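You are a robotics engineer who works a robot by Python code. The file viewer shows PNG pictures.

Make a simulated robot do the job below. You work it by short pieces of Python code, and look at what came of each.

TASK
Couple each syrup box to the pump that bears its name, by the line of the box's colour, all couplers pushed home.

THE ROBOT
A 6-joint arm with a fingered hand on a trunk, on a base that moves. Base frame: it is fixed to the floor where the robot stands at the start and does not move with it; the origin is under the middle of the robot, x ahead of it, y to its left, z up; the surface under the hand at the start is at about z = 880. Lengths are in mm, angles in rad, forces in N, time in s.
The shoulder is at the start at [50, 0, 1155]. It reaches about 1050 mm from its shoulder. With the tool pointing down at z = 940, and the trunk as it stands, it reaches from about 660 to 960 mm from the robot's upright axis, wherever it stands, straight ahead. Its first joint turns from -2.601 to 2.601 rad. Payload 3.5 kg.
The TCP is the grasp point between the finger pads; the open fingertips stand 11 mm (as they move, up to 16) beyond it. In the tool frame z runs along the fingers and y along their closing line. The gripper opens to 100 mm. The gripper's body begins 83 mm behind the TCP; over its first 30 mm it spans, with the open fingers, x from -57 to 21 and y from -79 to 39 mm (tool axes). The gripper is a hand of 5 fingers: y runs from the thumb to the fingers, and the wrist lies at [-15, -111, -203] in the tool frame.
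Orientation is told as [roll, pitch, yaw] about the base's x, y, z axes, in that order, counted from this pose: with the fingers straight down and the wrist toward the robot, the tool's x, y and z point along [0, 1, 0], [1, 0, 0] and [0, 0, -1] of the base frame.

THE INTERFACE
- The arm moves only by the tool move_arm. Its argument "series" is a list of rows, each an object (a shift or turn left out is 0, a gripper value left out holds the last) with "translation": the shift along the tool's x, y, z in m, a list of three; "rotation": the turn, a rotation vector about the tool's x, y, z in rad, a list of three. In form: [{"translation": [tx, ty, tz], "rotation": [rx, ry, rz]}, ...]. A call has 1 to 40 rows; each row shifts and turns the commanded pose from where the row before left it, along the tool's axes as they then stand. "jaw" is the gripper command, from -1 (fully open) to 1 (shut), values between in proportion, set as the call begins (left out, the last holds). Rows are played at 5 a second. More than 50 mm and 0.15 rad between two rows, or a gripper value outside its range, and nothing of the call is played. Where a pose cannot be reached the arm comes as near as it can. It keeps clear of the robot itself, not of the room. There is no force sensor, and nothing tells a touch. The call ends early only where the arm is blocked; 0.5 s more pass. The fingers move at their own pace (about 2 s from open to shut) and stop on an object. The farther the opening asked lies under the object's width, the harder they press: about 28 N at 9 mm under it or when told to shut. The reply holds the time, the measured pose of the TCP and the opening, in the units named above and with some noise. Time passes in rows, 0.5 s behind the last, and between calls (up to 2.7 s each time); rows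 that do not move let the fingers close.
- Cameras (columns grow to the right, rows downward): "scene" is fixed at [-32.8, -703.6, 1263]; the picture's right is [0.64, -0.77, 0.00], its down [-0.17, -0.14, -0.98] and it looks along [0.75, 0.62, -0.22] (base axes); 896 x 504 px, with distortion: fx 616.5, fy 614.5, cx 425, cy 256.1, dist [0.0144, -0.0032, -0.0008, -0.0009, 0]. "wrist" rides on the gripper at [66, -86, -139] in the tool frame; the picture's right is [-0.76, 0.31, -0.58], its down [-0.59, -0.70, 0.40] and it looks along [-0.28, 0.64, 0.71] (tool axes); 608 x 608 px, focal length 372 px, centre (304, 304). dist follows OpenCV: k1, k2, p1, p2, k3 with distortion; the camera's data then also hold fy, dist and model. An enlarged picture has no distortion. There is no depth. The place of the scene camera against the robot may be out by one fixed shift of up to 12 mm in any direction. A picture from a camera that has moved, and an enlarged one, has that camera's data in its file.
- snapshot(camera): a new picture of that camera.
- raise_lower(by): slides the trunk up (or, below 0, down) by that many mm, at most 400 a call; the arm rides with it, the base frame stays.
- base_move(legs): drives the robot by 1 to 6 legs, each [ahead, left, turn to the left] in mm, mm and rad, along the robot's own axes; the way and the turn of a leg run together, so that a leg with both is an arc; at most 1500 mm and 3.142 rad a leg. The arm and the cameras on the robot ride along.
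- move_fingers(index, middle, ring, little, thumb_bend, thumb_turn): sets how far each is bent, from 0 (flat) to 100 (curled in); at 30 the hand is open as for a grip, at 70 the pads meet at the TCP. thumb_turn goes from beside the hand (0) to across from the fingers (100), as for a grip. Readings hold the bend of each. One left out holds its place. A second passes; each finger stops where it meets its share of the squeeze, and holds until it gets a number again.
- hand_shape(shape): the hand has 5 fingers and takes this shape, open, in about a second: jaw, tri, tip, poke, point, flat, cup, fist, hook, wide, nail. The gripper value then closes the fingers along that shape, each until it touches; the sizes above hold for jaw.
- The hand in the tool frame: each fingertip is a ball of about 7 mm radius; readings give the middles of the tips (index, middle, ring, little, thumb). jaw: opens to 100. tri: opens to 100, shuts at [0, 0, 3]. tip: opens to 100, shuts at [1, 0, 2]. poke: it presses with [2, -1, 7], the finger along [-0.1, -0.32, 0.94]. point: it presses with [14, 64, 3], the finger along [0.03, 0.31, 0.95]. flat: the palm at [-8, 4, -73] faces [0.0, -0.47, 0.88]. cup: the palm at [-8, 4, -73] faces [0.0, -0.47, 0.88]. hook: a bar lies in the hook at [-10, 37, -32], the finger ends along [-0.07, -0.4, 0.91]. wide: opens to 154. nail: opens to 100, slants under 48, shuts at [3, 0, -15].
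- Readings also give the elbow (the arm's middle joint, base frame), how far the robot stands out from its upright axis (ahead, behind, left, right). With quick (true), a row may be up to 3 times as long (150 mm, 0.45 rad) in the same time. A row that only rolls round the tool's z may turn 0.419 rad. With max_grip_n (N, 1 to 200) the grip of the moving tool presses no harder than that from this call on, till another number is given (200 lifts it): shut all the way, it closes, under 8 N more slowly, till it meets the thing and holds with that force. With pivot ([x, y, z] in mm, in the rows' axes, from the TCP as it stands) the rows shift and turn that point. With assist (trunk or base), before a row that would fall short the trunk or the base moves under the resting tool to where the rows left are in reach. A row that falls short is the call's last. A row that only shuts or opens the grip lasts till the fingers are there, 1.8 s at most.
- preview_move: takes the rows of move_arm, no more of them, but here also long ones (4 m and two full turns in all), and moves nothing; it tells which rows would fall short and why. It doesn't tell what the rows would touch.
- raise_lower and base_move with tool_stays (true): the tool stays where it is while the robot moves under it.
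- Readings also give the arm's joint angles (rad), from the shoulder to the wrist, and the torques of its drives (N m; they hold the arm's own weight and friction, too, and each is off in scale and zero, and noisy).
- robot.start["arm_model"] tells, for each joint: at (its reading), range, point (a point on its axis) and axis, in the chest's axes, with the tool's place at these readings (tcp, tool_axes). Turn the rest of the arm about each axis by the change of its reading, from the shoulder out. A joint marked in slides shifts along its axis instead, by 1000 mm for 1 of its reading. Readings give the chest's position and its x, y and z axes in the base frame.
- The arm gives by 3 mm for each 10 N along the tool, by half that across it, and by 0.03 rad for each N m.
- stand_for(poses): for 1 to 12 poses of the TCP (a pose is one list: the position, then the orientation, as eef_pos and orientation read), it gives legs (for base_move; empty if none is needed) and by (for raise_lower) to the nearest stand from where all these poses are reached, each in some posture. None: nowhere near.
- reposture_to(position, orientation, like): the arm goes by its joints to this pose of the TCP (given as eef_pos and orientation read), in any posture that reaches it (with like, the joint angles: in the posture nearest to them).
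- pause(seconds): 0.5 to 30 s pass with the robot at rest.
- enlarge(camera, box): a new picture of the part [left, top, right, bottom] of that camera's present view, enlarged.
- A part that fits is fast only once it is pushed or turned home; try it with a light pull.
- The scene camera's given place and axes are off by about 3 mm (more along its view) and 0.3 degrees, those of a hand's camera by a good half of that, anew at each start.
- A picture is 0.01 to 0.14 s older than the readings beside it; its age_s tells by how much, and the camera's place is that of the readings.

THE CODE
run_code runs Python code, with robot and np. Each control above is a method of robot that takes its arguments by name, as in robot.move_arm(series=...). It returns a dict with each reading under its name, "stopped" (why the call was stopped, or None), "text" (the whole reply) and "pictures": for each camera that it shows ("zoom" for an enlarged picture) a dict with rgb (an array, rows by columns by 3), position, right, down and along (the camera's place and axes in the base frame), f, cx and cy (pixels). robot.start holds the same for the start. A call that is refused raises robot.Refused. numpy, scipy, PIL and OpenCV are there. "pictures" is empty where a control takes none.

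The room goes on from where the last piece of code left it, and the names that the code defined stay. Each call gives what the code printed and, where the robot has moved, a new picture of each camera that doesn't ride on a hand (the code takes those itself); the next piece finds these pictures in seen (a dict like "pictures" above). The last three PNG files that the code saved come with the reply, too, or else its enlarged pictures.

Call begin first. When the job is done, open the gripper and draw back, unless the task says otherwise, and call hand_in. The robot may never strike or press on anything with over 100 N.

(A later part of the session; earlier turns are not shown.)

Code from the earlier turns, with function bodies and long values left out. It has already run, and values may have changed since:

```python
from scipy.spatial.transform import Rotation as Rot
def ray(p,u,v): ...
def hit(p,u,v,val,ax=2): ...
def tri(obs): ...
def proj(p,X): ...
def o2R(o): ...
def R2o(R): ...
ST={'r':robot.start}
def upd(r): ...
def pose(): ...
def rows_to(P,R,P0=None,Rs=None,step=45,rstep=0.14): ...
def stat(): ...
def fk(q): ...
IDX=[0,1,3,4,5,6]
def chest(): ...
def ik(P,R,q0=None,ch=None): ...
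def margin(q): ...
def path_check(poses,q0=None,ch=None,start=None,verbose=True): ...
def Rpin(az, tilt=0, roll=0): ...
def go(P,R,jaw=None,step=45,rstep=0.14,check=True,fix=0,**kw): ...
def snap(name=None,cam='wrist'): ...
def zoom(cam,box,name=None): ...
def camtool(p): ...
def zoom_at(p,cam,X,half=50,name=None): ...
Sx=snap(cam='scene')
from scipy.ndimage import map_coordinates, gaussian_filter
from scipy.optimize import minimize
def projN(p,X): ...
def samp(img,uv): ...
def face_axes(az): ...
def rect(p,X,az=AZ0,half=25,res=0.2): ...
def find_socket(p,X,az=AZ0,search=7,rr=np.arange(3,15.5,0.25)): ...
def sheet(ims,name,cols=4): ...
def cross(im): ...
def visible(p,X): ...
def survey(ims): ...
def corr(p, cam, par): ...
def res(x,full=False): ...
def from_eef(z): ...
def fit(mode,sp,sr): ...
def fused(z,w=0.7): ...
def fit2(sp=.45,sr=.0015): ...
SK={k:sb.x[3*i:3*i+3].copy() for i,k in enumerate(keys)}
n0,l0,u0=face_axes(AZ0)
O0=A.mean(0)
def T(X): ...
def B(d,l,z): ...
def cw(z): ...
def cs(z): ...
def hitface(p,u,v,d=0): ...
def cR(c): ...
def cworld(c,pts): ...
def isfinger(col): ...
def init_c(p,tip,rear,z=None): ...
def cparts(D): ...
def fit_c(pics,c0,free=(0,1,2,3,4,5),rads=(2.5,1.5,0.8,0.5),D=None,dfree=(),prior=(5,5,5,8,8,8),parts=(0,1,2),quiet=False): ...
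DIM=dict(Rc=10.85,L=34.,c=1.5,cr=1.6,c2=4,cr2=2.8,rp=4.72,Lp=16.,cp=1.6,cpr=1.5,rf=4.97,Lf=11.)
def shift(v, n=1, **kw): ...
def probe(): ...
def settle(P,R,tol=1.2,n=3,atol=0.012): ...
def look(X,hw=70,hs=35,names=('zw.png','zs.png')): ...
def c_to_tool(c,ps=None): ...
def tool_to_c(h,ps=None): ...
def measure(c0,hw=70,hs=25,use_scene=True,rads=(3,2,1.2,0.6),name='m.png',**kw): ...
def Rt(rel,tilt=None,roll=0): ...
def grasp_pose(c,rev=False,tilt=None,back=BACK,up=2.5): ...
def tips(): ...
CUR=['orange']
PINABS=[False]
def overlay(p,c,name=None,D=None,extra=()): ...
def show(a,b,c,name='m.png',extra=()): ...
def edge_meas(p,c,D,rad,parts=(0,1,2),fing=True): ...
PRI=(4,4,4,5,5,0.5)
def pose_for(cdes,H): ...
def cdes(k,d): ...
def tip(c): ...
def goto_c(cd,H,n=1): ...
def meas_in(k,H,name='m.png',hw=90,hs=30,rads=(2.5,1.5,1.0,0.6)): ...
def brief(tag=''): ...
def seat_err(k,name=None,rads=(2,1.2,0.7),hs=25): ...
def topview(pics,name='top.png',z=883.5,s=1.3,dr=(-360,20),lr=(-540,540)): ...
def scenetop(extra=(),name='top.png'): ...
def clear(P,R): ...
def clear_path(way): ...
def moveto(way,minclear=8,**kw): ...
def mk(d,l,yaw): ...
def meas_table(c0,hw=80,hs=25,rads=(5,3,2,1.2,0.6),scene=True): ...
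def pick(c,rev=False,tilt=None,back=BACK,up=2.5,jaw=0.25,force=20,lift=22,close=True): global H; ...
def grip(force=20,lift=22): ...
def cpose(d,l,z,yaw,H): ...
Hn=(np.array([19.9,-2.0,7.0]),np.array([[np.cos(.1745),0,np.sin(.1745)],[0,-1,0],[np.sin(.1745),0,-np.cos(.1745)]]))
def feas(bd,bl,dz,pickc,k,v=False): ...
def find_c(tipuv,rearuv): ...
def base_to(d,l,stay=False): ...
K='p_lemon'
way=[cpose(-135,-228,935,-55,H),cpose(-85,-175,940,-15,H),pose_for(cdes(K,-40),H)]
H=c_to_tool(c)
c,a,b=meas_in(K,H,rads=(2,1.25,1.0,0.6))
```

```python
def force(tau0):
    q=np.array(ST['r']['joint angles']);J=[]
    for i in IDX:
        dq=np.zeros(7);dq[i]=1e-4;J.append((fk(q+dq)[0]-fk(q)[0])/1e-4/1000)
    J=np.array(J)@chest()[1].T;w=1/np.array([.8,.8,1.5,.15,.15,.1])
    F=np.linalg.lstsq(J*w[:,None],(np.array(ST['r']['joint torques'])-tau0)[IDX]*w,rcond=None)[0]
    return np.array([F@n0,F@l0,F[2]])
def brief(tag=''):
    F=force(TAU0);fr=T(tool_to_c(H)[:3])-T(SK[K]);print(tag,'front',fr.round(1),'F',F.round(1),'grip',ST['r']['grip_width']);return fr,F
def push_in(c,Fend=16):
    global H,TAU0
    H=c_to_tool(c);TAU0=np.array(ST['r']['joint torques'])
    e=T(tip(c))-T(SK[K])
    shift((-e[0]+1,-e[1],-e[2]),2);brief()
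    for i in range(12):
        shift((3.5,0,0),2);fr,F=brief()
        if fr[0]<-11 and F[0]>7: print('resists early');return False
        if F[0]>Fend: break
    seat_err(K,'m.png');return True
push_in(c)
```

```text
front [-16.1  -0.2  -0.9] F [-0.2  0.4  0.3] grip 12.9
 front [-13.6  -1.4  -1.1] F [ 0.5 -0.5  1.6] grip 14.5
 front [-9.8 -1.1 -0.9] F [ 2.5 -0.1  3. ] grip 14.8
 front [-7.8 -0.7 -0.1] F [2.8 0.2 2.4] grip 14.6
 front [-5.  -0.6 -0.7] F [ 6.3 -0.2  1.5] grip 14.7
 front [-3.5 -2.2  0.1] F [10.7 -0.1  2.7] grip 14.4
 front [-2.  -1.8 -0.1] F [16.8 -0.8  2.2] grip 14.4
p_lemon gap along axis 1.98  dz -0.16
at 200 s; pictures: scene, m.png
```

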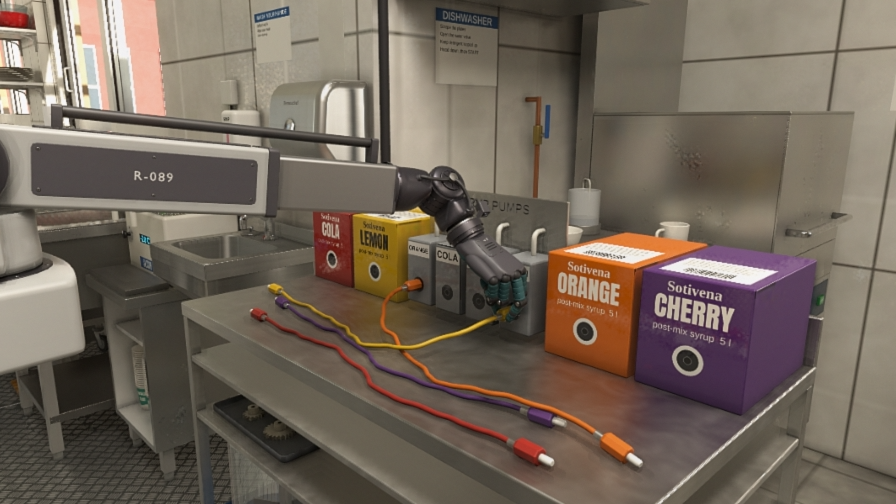

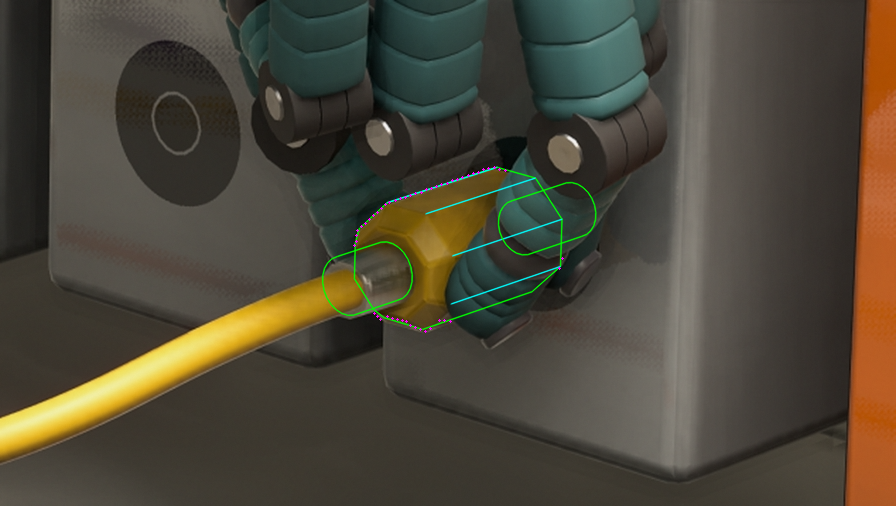

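```python
tips()
for i in range(2):
    shift((2.5,0,0),2);brief();tips();seat_err(K,'m.png')
```

```text
tips dlz [[-12.7, -135.1, 937.9], [-30.8, -137.1, 933.5], [-23.4, -107.0, 935.9]] grip 14.4
 front [ 1.4 -1.7 -0.2] F [14.2 -0.5  2.6] grip 14.4
tips dlz [[-9.3, -135.0, 937.8], [-27.7, -136.7, 933.8], [-20.0, -106.9, 935.8]] grip 14.4
p_lemon gap along axis -1.56  dz -0.08
 front [ 3.9 -0.2  0.7] F [15.3 -1.4  1.8] grip 13.5
tips dlz [[-7.7, -134.0, 938.0], [-25.2, -135.2, 934.7], [-20.1, -105.2, 937.9]] grip 13.5
p_lemon gap along axis -1.22  dz 0.05
at 202 s; pictures: scene, m.png
```

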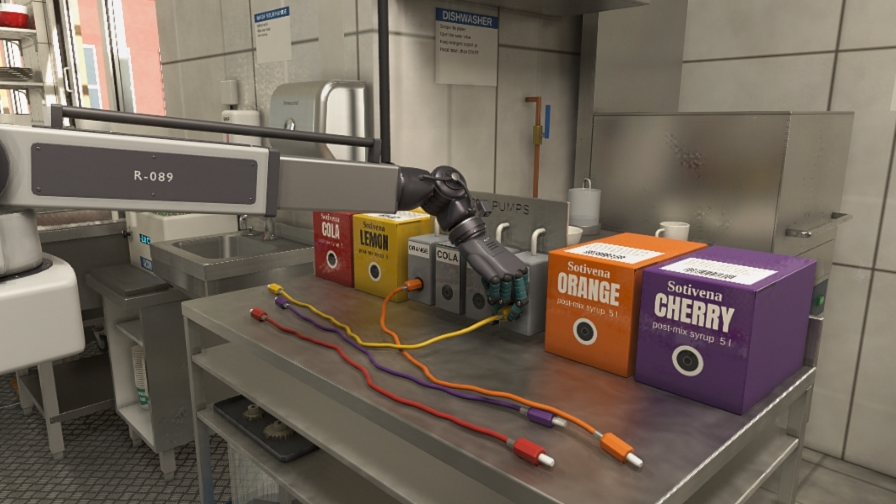

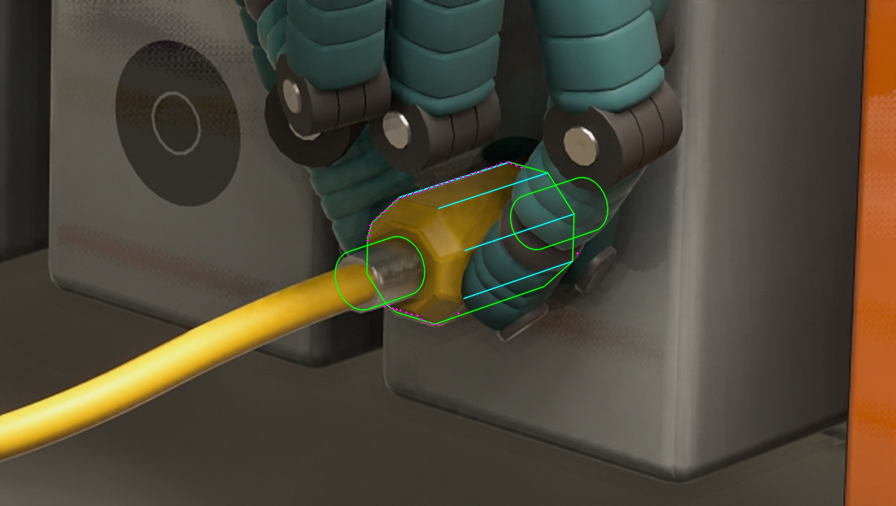

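```python
def finish():
    for i in range(8):
        shift((-3,0,0),2);fr,F=brief('pull')
        if F[0]<-4.5: break
    seat_err(K)
    shift((np.clip((8-F[0])/1.7,3,9),0,0),3);fr,F=brief('press');seat_err(K)
    shift((-np.clip((F[0]-2)/1.8,0,5),0,0),2);brief('ease')
    upd(robot.move_arm(series=[{}],jaw=0.27))
    shift((-6,0,12),2);shift((-35,0,45),3)
    seat_err(K,'m.png',hs=18)
finish();scenetop()
```

```text
pull front [ 3.6 -0.3  0.8] F [10.5 -1.8  1.7] grip 13.6
pull front [ 2.8 -0.4 -1. ] F [ 3.4 -0.6  1.4] grip 14.0
pull front [ 1.4 -0.1  0.5] F [-3.  -3.3  0.2] grip 14.0
pull front [ 0.6  0.7 -1.2] F [-8.2 -3.3  2. ] grip 14.0
p_lemon gap along axis -0.55  dz 0.27
press front [ 2.5 -0.2  0.4] F [ 8.  -3.3  4. ] grip 14.1
p_lemon gap along axis -1.07  dz 0.29
ease front [ 1.2 -0.7 -0.7] F [ 1.9 -2.2  1.6] grip 14.1
p_lemon gap along axis -0.83  dz -0.08
at 209 s; pictures: scene, m.png, top.png
```

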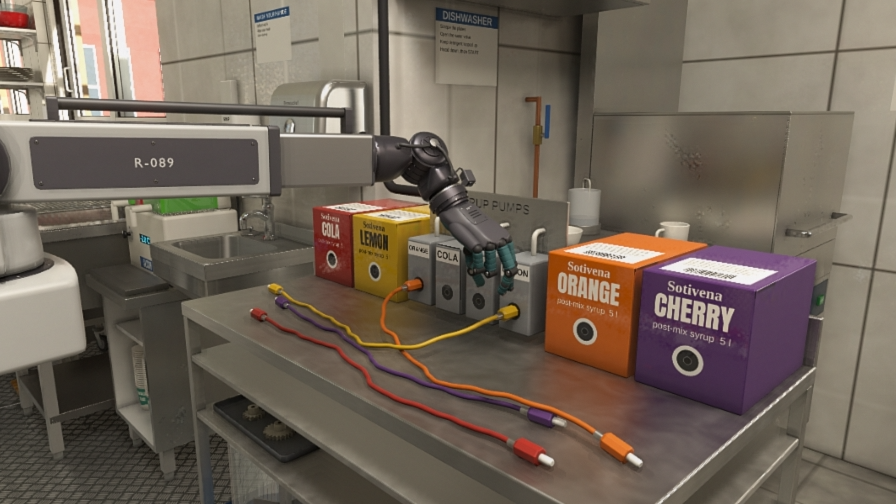

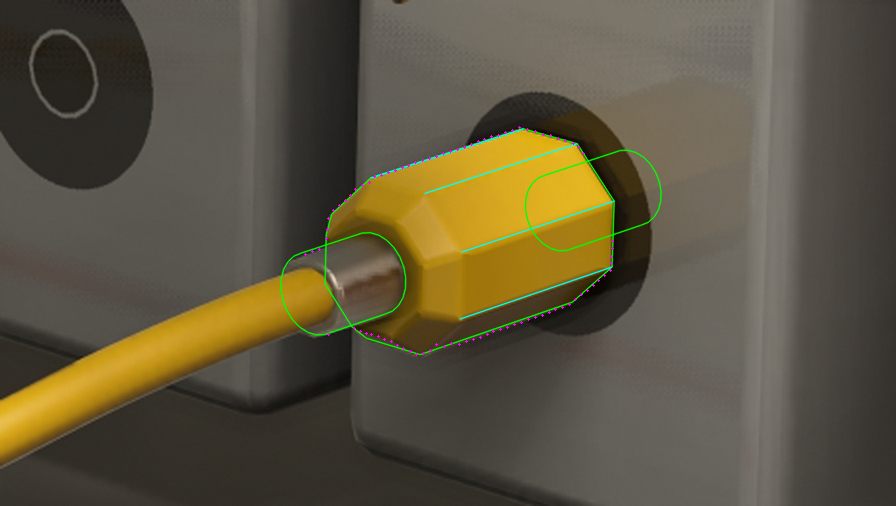

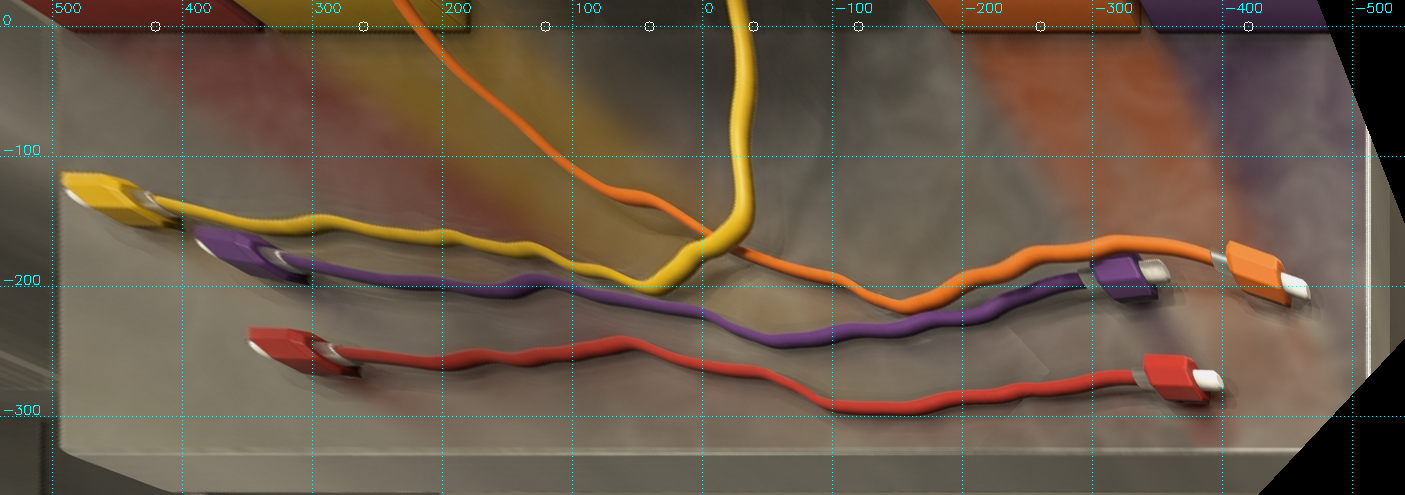

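```python
CUR[0]='orange';PINABS[0]=False
def scene_c(tipuv,rearuv,name='m.png'):
    c0=find_c(tipuv,rearuv);b=cs(zoom_at(cs(Sx),'scene',cworld(c0,np.array([[-12.,0,0]]))[0],half=25))
    c=fit_c([b],c0,free=(0,1,3),rads=(4,3,2,1.2,0.6),prior=(10,10,10,20,5,5));overlay(b,c,name);return c
c0=scene_c((640,464),(598,434))
for bd,bl in [(-745,127),(-720,100),(-720,130),(-700,150),(-700,120)]:
    print(bd,bl,feas(bd,bl,55,c0,'b_orange',True))
print(ST['r']['stands out'])
```

```text
init [-207.162 -454.418  889.7  ] -109.76761334367643
fit n [137] med res 0.08 dlz [-208.268 -455.022  889.7  ] ypr [-109.741    0.       0.   ]
[ 0.549  1.463  0.     0.212 -0.584 -1.095  1.379] [ 0.862  1.427  0.     0.36  -0.399 -1.965  2.753]
-745 127 -0.14
[ 0.528  1.457  0.     0.179 -0.593 -1.103  1.403] [ 0.858  1.42   0.     0.324 -0.396 -1.96   2.76 ]
-720 100 0.04
[ 0.569  1.459  0.     0.191 -0.579 -1.082  1.363] [ 0.886  1.424  0.     0.344 -0.41  -1.953  2.732]
-720 130 -0.06
[ 0.609  1.458  0.     0.182 -0.565 -1.058  1.325] [ 0.92   1.424  0.     0.344 -0.428 -1.939  2.698]
-700 150 -0.06
[ 0.568  1.455  0.     0.169 -0.58  -1.079  1.366] [ 0.894  1.42   0.     0.323 -0.414 -1.946  2.725]
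-700 120 0.04
[719.0, 344.0, 315.0, 390.0]
at 209 s; pictures: m.png
```

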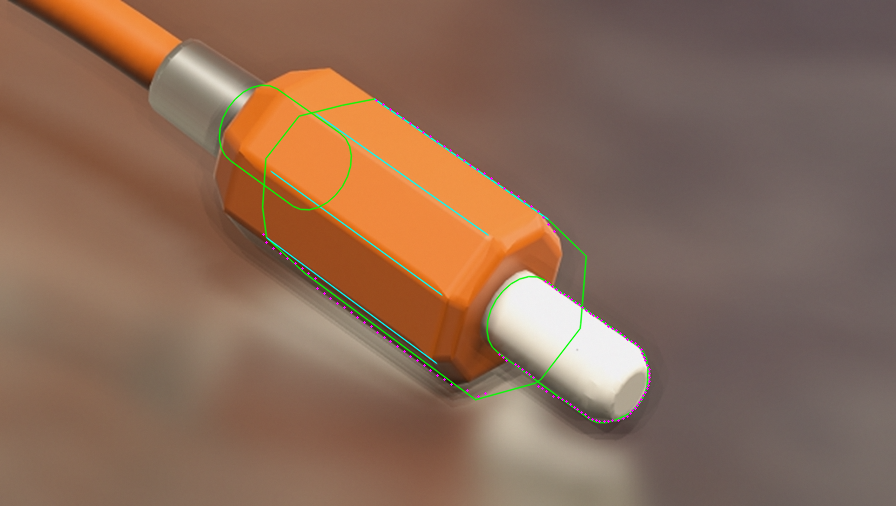

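```python
moveto([(B(-150,-300,1020),Rt(35,5)),(B(-215,-440,965),Rt(72,-10))]);upd(robot.pause(seconds=0.5))
a,b=look(cworld(c0,np.array([[-15.,0,0]]))[0],90,25,names=(None,None))
best=[]
for yaw,pit in [(-110,0),(-100,-8),(-100,0)]:
    ci=c0.copy();ci[3]=yaw;ci[4]=pit
    c=fit_c([a,b],ci,rads=(6,4,3,2,1.2,0.6),prior=(10,10,10,20,10,1));best.append((len(a['_e'])+len(b['_e']),c))
c=max(best,key=lambda t:t[0])[1];c=fit_c([a,b],c,rads=(1.2,0.6),prior=(10,10,10,20,10,1));show(a,b,c)
```

```text
off [ 0.292  3.058 -0.7  ] 0.005141499296866158
fit n [145, 185] med res 0.06 dlz [-207.856 -453.252  889.766] ypr [-95.71  -10.686  -1.061]
fit n [147, 186] med res 0.06 dlz [-207.86  -453.256  889.773] ypr [-95.682 -10.708  -0.946]
fit n [145, 180] med res 0.06 dlz [-207.86  -453.248  889.768] ypr [-95.687 -10.721  -0.952]
fit n [143, 189] med res 0.05 dlz [-207.86  -453.243  889.763] ypr [-95.726 -10.684  -1.56 ]
at 214 s; pictures: scene, m.png
```

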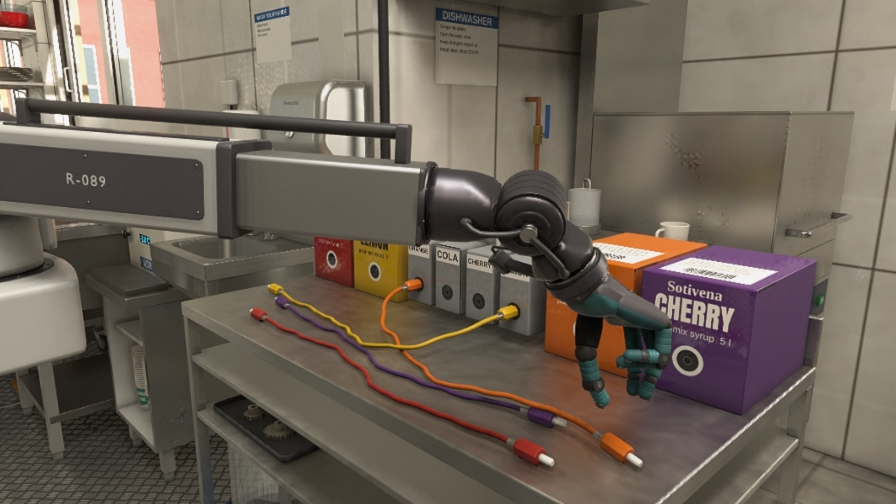

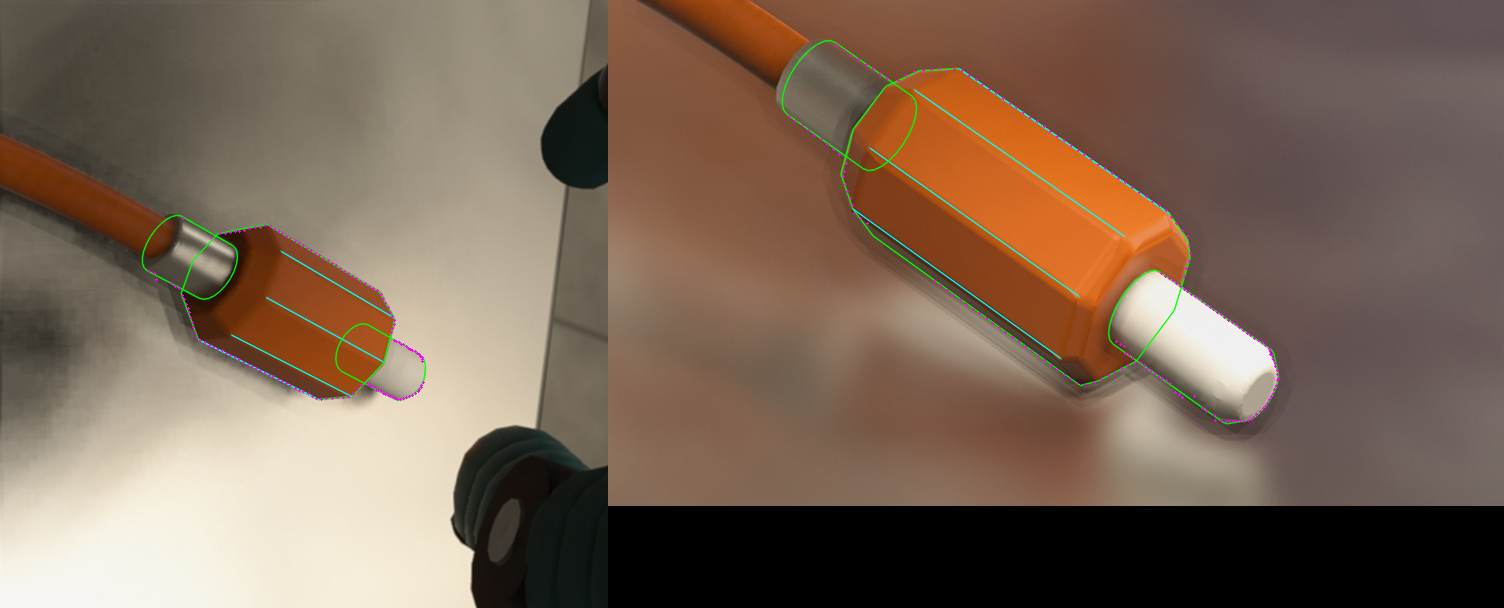

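```python
cOR=c.copy()
for bd,bl in [(-745,127),(-735,90),(-735,70),(-720,100)]:
    print(bd,bl,feas(bd,bl,55,cOR,'b_orange',True))
```

```text
[ 0.549  1.463  0.     0.212 -0.584 -1.095  1.379] [ 0.841  1.422  0.     0.332 -0.502 -1.863  2.544]
-745 127 -0.0
[ 0.505  1.459  0.     0.189 -0.599 -1.117  1.423] [ 0.814  1.416  0.     0.3   -0.49  -1.871  2.572]
-735 90 0.14
[ 0.477  1.458  0.     0.182 -0.607 -1.132  1.449] [ 0.793  1.413  0.     0.288 -0.481 -1.878  2.592]
-735 70 0.13
[ 0.528  1.457  0.     0.179 -0.593 -1.103  1.403] [ 0.836  1.415  0.     0.295 -0.499 -1.86   2.553]
-720 100 0.15
at 214 s; pictures: none, as the robot has not moved
```

```python
moveto([(B(-200,-390,1000),Rt(40,5))])
base_to(-738,88)
P,R=grasp_pose(cOR,tilt=7,up=5.5)
moveto([(B(-220,-420,990),Rt(-30,10)),(P+[0,0,45],R)])
pick(cOR,tilt=7,up=6.5,jaw=0.3,close=False)
a,b=look(cOR[:3],hw=110,hs=30)
```

```text
base [-740.931   89.121    0.   ] 0.0 tcp [-193.07  -429.075  997.8  ]
clear at grasp (44.3, 2)
at [-204.584 -432.115  922.4  ] err [1.281 1.227 0.2  ] ang 0.002
tips dlz [[-232.0, -440.1, 893.3], [-229.6, -422.0, 890.7], [-178.8, -435.2, 893.1]] grip 35.3
dtau -0.4 err [0.35  0.608 0.   ]
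at 225 s; pictures: scene, zw.png, zs.png
```

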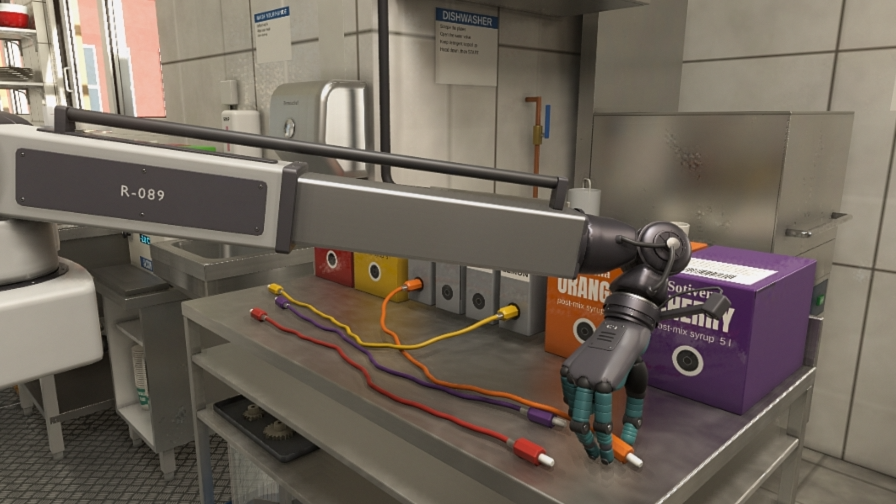

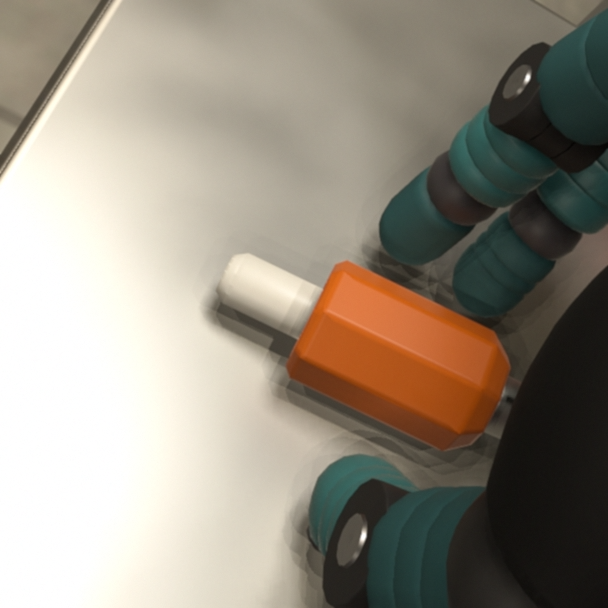

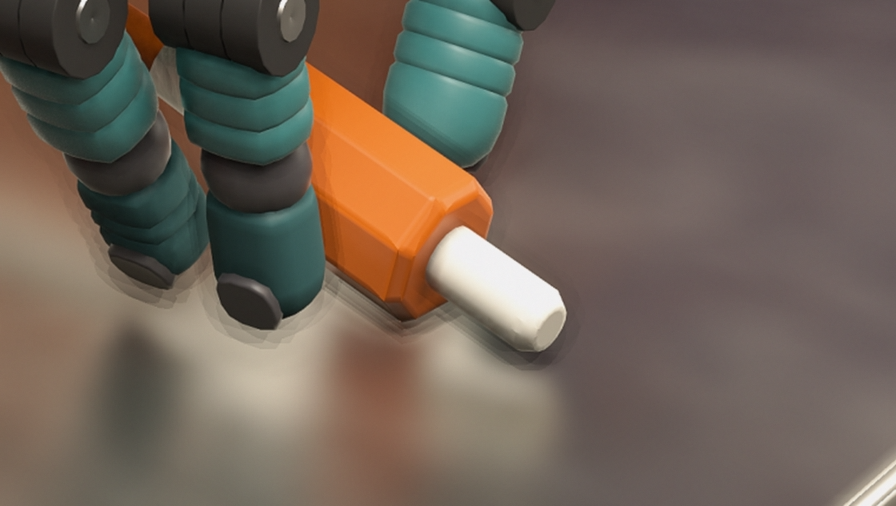

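```python
H=c_to_tool(cOR)
grip(20,25)
c,a,b=measure(tool_to_c(H),rads=(3,2,1.2,0.8,0.5),prior=PRI);print(H[0],c_to_tool(c));H=c_to_tool(c)
K='b_orange'
way=[cpose(-170,-440,950,-65,H),cpose(-90,-370,950,-15,H),cpose(-55,-300,945,0,H),pose_for(cdes(K,-40),H)]
print(clear_path(way));path_check(way+[pose_for(cdes(K,3),H)]);print(clear(*pose_for(cdes(K,2),H)))
```

```text
tips dlz [[-218.8, -439.4, 894.5], [-216.1, -422.9, 891.7], [-188.4, -434.0, 893.2]] grip 12.0
tips dlz [[-219.9, -439.9, 920.6], [-219.2, -423.0, 917.7], [-189.5, -434.5, 919.3]] grip 12.0
fit n [45, 111] med res 0.07 dlz [-206.56  -453.213  915.242] ypr [-88.659 -15.066  -1.685]
[19.694  0.31   8.92 ] (array([18.865, -2.209,  9.706]), array([[ 0.92 , -0.133,  0.369],
       [-0.119, -0.991, -0.061],
       [ 0.374,  0.012, -0.927]]))
(49.2, 0)
[ 615.005 -452.307  951.908] q [ 0.726  1.472  0.     0.226 -0.67  -1.596  2.387] margin 0.18 minq5 1.60
[ 689.748 -404.791  951.908] q [ 0.678  1.461  0.     0.153 -0.597 -1.082  1.72 ] margin 0.51 minq5 1.08
[ 731.653 -344.986  946.908] q [ 0.608  1.449  0.     0.133 -0.525 -0.971  1.54 ] margin 0.66 minq5 0.97
[ 751.405 -307.36   936.503] q [ 0.538  1.431  0.     0.131 -0.562 -0.991  1.622] margin 0.65 minq5 0.99
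[ 794.078 -312.654  936.503] q [ 0.511  1.44   0.     0.17  -0.57  -1.013  1.643] margin 0.78 minq5 1.01
(12.9, 7)
at 228 s; pictures: scene, m.png
```

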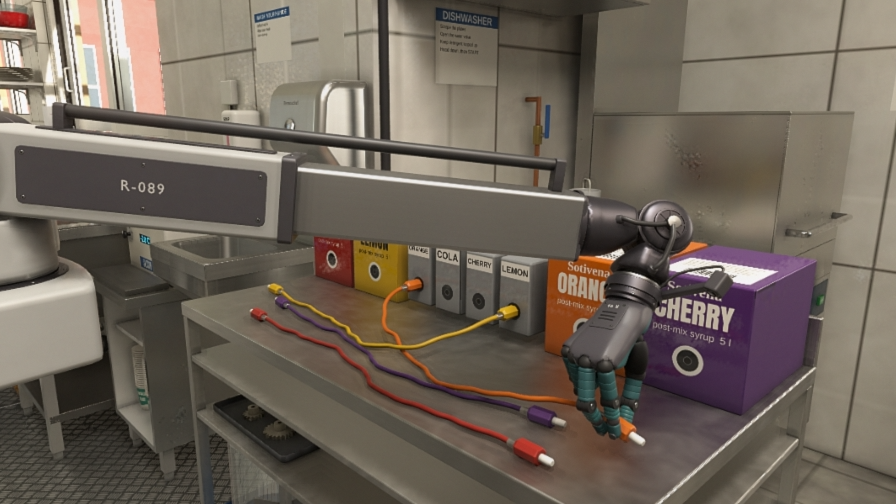

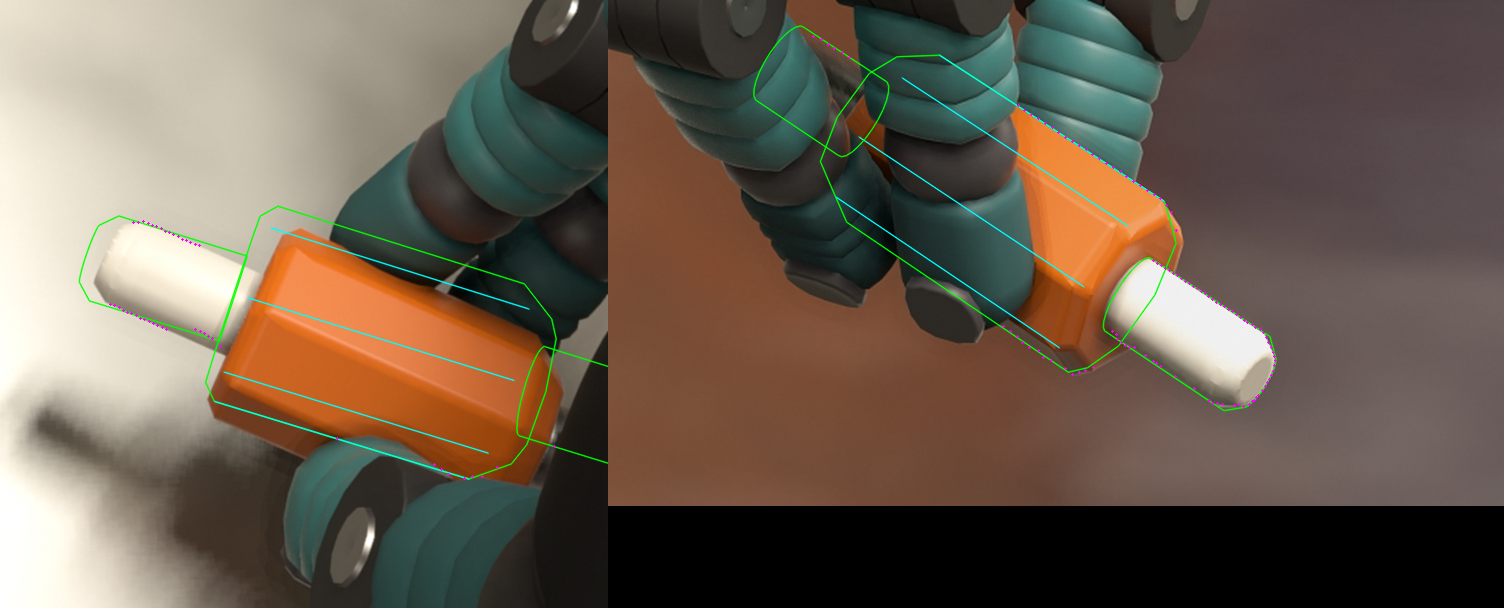

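```python
def score_c(pics,c):
    s=0
    for p in pics:
        m=edge_meas(p,c,DIM,0.8);UV=[projN(p,cworld(c,pt)) for pt in cparts(DIM)]
        for i,a_,b_,t,nr,q,pm in m:
            e=((UV[i][a_]*(1-t)+UV[i][b_]*t-q)@nr)/pm;s+=np.exp(-(e/0.25)**2)
    return s
def multi_fit(pics,c0,n=7,sp=1.8,sa=3,prior=PRI,rads=(3.5,2.5,1.6,1.2,0.8,0.5)):
    rs=np.random.RandomState(1);out=[]
    for i in range(n):
        ci=np.array(c0,float)
        if i: ci[:5]+=rs.randn(5)*[sp,sp,sp,sa,sa]
        PINABS[0]=bool(i%2)
        try: c=fit_c(pics,ci,rads=rads,prior=prior,quiet=True);out.append((score_c(pics,c),c))
        except Exception as e: pass
    out.sort(key=lambda t:-t[0]);print('scores',[round(o[0]) for o in out])
    return fit_c(pics,out[0][1],rads=(0.8,0.5),prior=prior)
c=multi_fit([a,b],tool_to_c((np.array([19.7,-1.8,8.9]),Rot.from_euler('y',-7.7,degrees=True).as_matrix()@Hn[1])));show(a,b,c);H=c_to_tool(c);print(H)
```

```text
scores [167, 166, 163, 163, 162, 103, 65]
fit n [135, 96] med res 0.06 dlz [-205.492 -451.205  915.055] ypr [-94.293 -11.687  -0.296]
(array([16.754, -3.071,  9.638]), array([[ 0.947, -0.027,  0.319],
       [-0.025, -1.   , -0.01 ],
       [ 0.319,  0.002, -0.948]]))
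at 228 s; pictures: m.png
```

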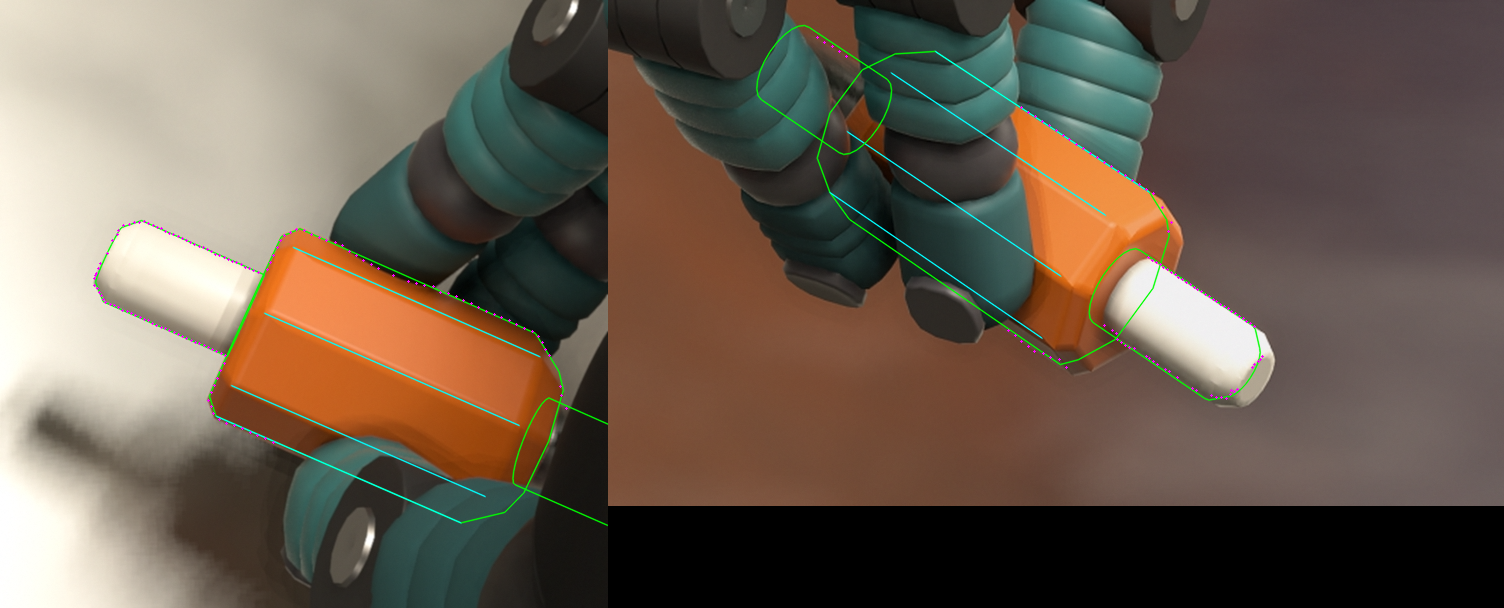

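```python
def meas_in(k,H,name='m.png',hw=90,hs=30,n=5,sp=1.0,sa=2,rads=(2.5,1.5,1.2,0.8,0.5)):
    c0=tool_to_c(H);mid=cworld(c0,np.array([[0.,0,0]]))[0]
    a,b=look(mid,hw,hs,names=(None,None))
    c=multi_fit([a,b],c0,n=n,sp=sp,sa=sa,rads=rads)
    show(a,b,c,name,extra=[SK[k],tip(c)])
    print('tip rel socket dlz',T(tip(c))-T(SK[k]),'pred',T(tip(c0))-T(SK[k]),'grip',ST['r']['grip_width'],'inhand',c_to_tool(c)[0])
    return c,a,b
way=[cpose(-170,-440,950,-65,H),cpose(-90,-370,950,-15,H),cpose(-55,-300,945,0,H),pose_for(cdes(K,-40),H)]
moveto(way,step=22,rstep=0.1);tips()
c,a,b=meas_in(K,H,hw=100,hs=35);H=c_to_tool(c)
```

```text
tips dlz [[-48.8, -276.1, 938.5], [-66.7, -275.8, 932.8], [-57.9, -247.0, 935.8]] grip 11.1
scores [128, 127, 126, 126, 126]
fit n [148, 22] med res 0.09 dlz [ -38.959 -259.758  935.156] ypr [ 1.852 -0.472  0.341]
tip rel socket dlz [-22.938   0.987   0.43 ] pred [-23.408  -0.182   0.64 ] grip 11.1 inhand [17.178 -3.857  9.837]
at 235 s; pictures: scene, m.png
```

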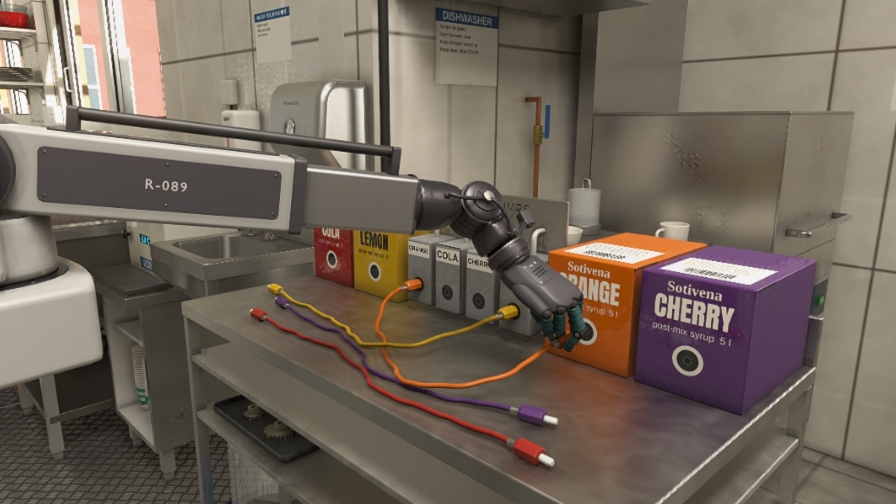

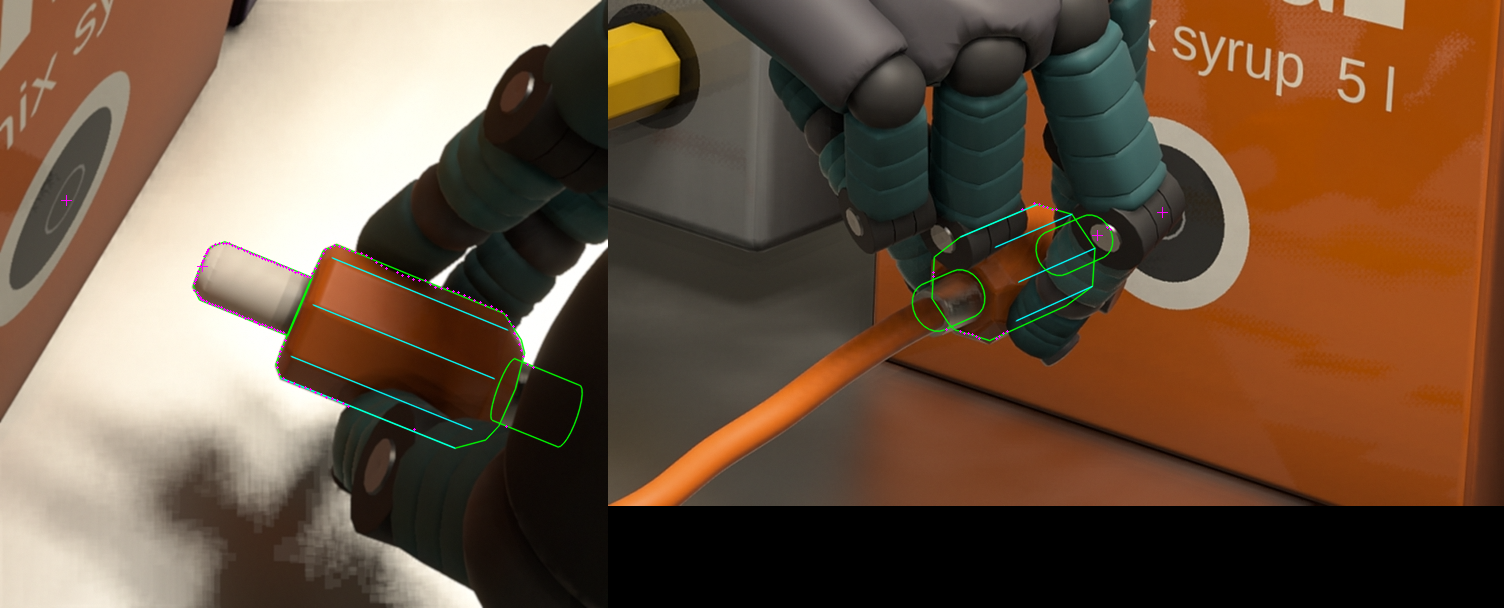

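```python
goto_c(cdes(K,-21),H)
c,a,b=meas_in(K,H,hw=80,hs=25)
```

```text
scores [126, 121, 120, 117, 26]
fit n [140, 29] med res 0.10 dlz [ -22.048 -262.524  935.603] ypr [-2.983  1.795 -0.059]
tip rel socket dlz [-6.048 -3.128  1.509] pred [-6.828 -0.428  0.148] grip 13.7 inhand [18.339 -2.038  9.252]
at 236 s; pictures: scene, m.png
```

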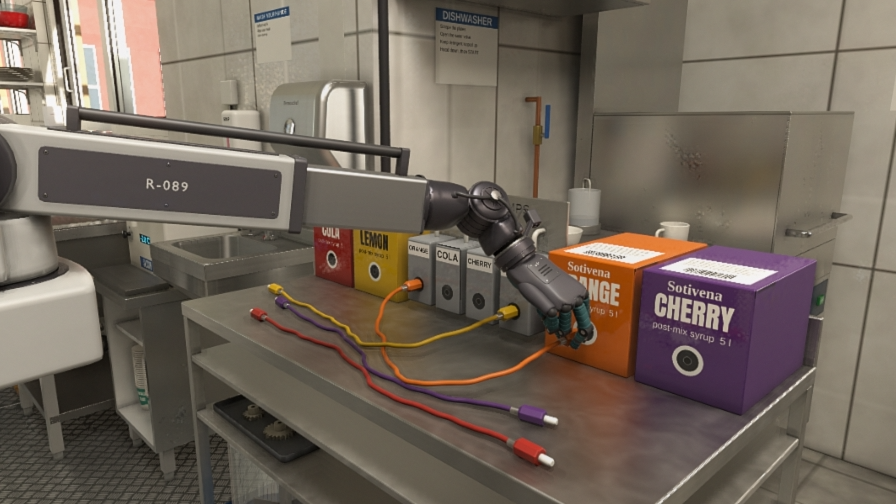

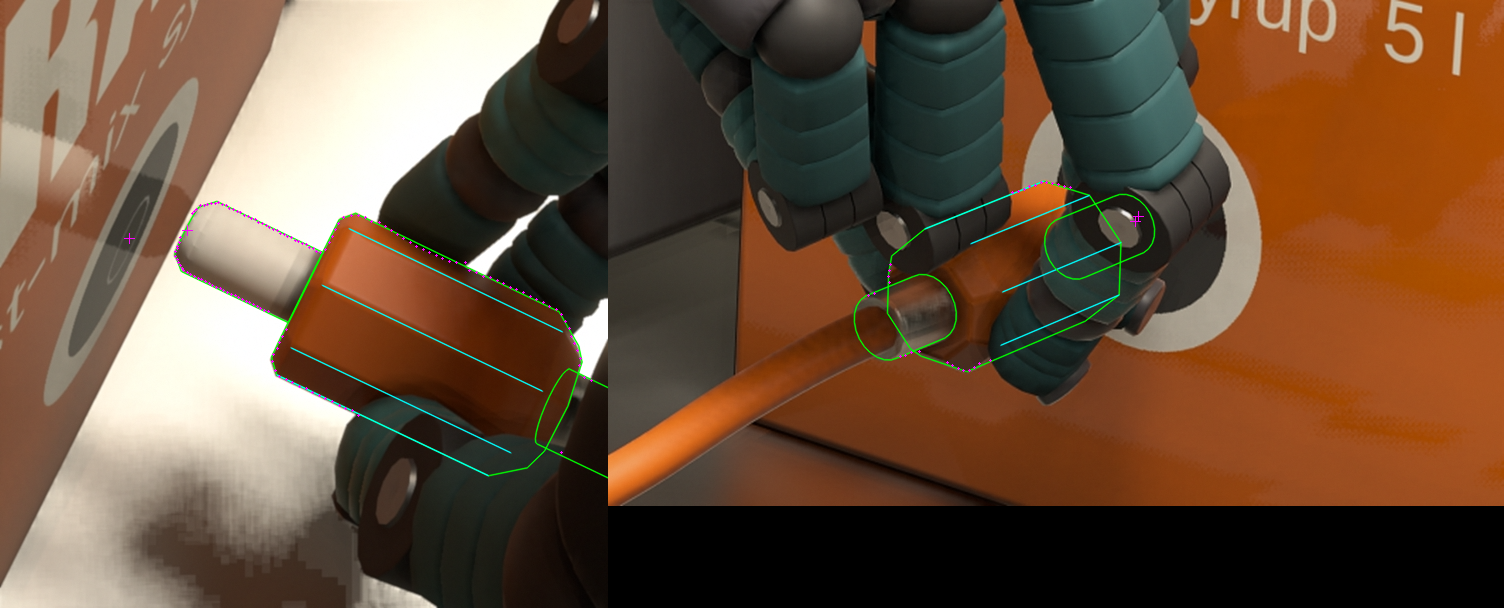

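```python
def fix_cam(a,k):
    X=SK[k];r=X-a['position'];dist=np.linalg.norm(r);r/=dist
    if r@n0<0.085: return a,None
    e1=np.cross(r,n0);e1/=np.linalg.norm(e1);e2=np.cross(r,e1)
    img=np.log(a['rgb'].astype(float).mean(2)+10);rr=np.arange(3,22.5 if k[0]=='b' else 16.5,0.5);th=np.linspace(0,2*np.pi,72,endpoint=False)
    D=rr[:,None,None]*(np.cos(th)[None,:,None]*l0+np.sin(th)[None,:,None]*u0);im=gaussian_filter(img,1.0)
    def sc(c):
        v=samp(im,projN(a,X+c[0]*e1+c[1]*e2+D));return -np.sum(np.diff(v,axis=0).mean(1)**2)
    best=min((sc((x,y)),x,y) for x in np.arange(-3,3.1,.5) for y in np.arange(-3,3.1,.2))
    s=minimize(sc,best[1:],method='Nelder-Mead',options=dict(initial_simplex=[best[1:],np.add(best[1:],[.2,0]),np.add(best[1:],[0,.1])]))
    sh=s.x[0]*e1+s.x[1]*e2;q=dict(a);q['position']=a['position']-sh
    print('cam fix',T(O0-sh).round(2),'score %.3f'%s.fun);return q,sh
def meas_in(k,H,name='m.png',hw=90,hs=30,n=5,sp=1.0,sa=2,rads=(2.5,1.5,1.2,0.8,0.5),fix=True):
    c0=tool_to_c(H);mid=cworld(c0,np.array([[6.,0,0]]))[0]
    a,b=look(mid,hw,hs,names=(None,None))
    if fix: a,sh=fix_cam(a,k)
    c=multi_fit([a,b],c0,n=n,sp=sp,sa=sa,rads=rads)
    show(a,b,c,name,extra=[SK[k],tip(c)])
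    print('tip rel socket dlz',T(tip(c))-T(SK[k]),'pred',T(tip(c0))-T(SK[k]),'grip',ST['r']['grip_width'],'inhand',c_to_tool(c)[0])
    return c,a,b
a2,sh=fix_cam(a,K);c=multi_fit([a2,b],c,n=3,sp=.7,sa=1,rads=(1.5,1.2,.8,.5));H=c_to_tool(c);print(T(tip(c))-T(SK[K]))
goto_c(cdes(K,-21),H)
c,a,b=meas_in(K,H,hw=80,hs=25)
```

```text
cam fix [-0.41 -0.13  0.01] score -0.058
scores [122, 119, 110]
fit n [137, 26] med res 0.10 dlz [ -22.468 -262.614  935.687] ypr [-2.925  1.756  0.114]
[-6.466 -3.202  1.582]
cam fix [-0.53  0.12 -0.12] score -0.044
scores [115, 113, 110, 63, 59]
fit n [134, 27] med res 0.10 dlz [ -20.78  -260.299  934.864] ypr [-1.084 -0.041  0.199]
tip rel socket dlz [-4.753 -0.373  0.257] pred [-4.852 -0.325  0.388] grip 13.7 inhand [18.01  -2.057  9.26 ]
at 237 s; pictures: scene, m.png
```

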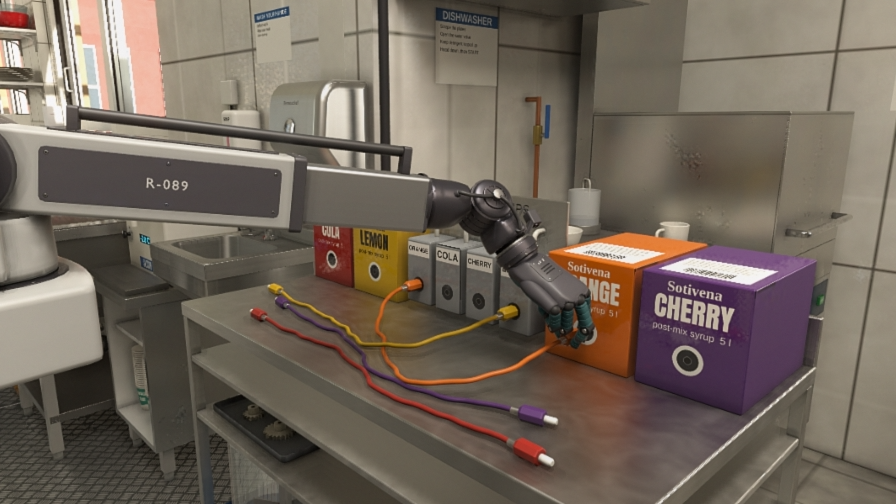

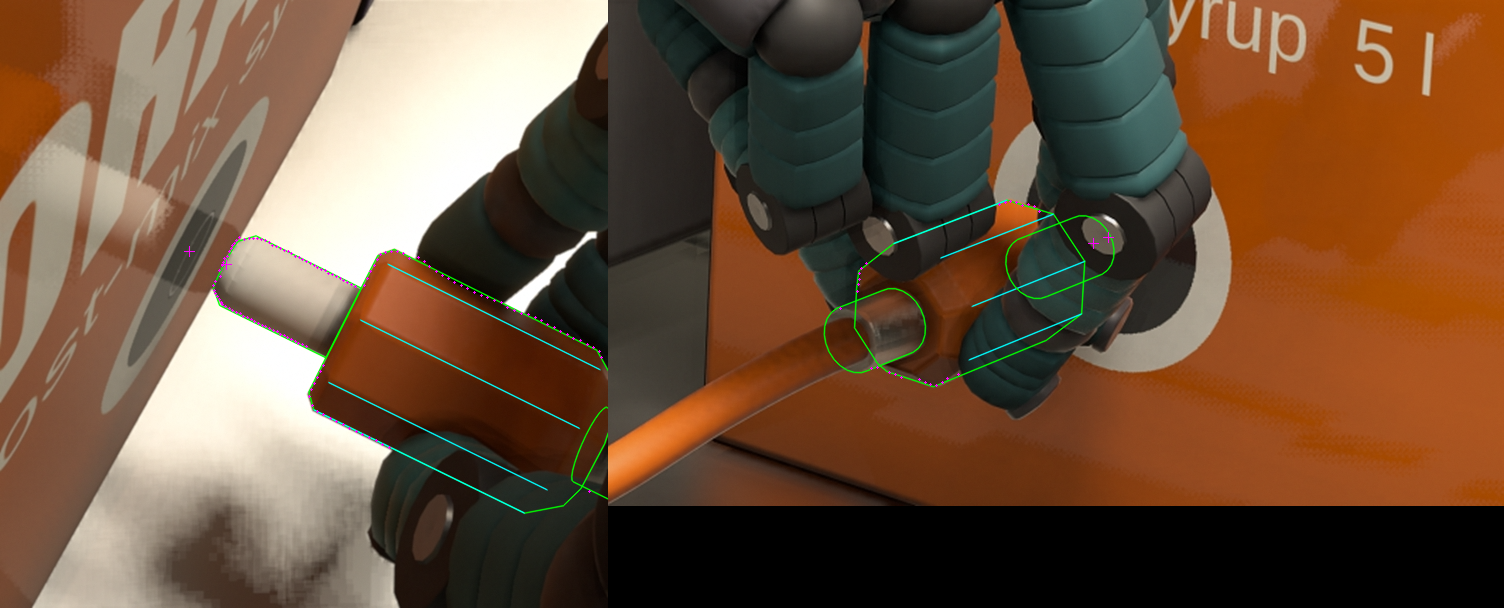

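```python
def push_in(c,Fend=19,firm=True):
    global H,TAU0
    H=c_to_tool(c);TAU0=np.array(ST['r']['joint torques'])
    e=T(tip(c))-T(SK[K])
    shift((-e[0]+1,-e[1],-e[2]),2);brief()
    firmed=not firm
    for i in range(14):
        shift((3.2,0,0),2);fr,F=brief()
        if fr[0]<-11 and F[0]>7: print('resists early');return False
        if not firmed and fr[0]>-9.5 and F[0]<9:
            upd(robot.move_arm(series=[{}],jaw=1,max_grip_n=200));firmed=True;fr,F=brief('firm')
        if F[0]>Fend or (fr[0]>0.3 and F[0]>12): break
    tips();seat_err(K,'m.png');return True
push_in(c)
```

```text
front [-15.9   1.8  -1.4] F [-0.6  0.1  0.8] grip 13.7
 front [-12.9   2.2  -2. ] F [0.3 1.4 0.4] grip 13.7
 front [-10.9   0.5  -1.5] F [3.3 1.6 0.5] grip 13.7
 front [-6.5 -0.5 -3.1] F [ 2.8  1.  -0.5] grip 13.7
firm front [-6.   0.1 -1.5] F [ 1.7  2.3 -0.9] grip 13.7
 front [-6.4 -1.1 -1.8] F [10.   3.4  1.1] grip 13.0
 front [-6.  -2.2 -0.6] F [16.2  2.8 -0.1] grip 12.4
 front [-1.5 -0.9 -1.1] F [16.7  4.2 -1.4] grip 12.8
 front [ 0.1 -0.4 -1.2] F [20.2  2.7 -0.1] grip 12.7
tips dlz [[-8.6, -274.9, 937.7], [-29.7, -275.5, 930.3], [-22.2, -246.4, 934.2]] grip 12.7
b_orange gap along axis 7.96  dz 1.58
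at 243 s; pictures: scene, m.png
```

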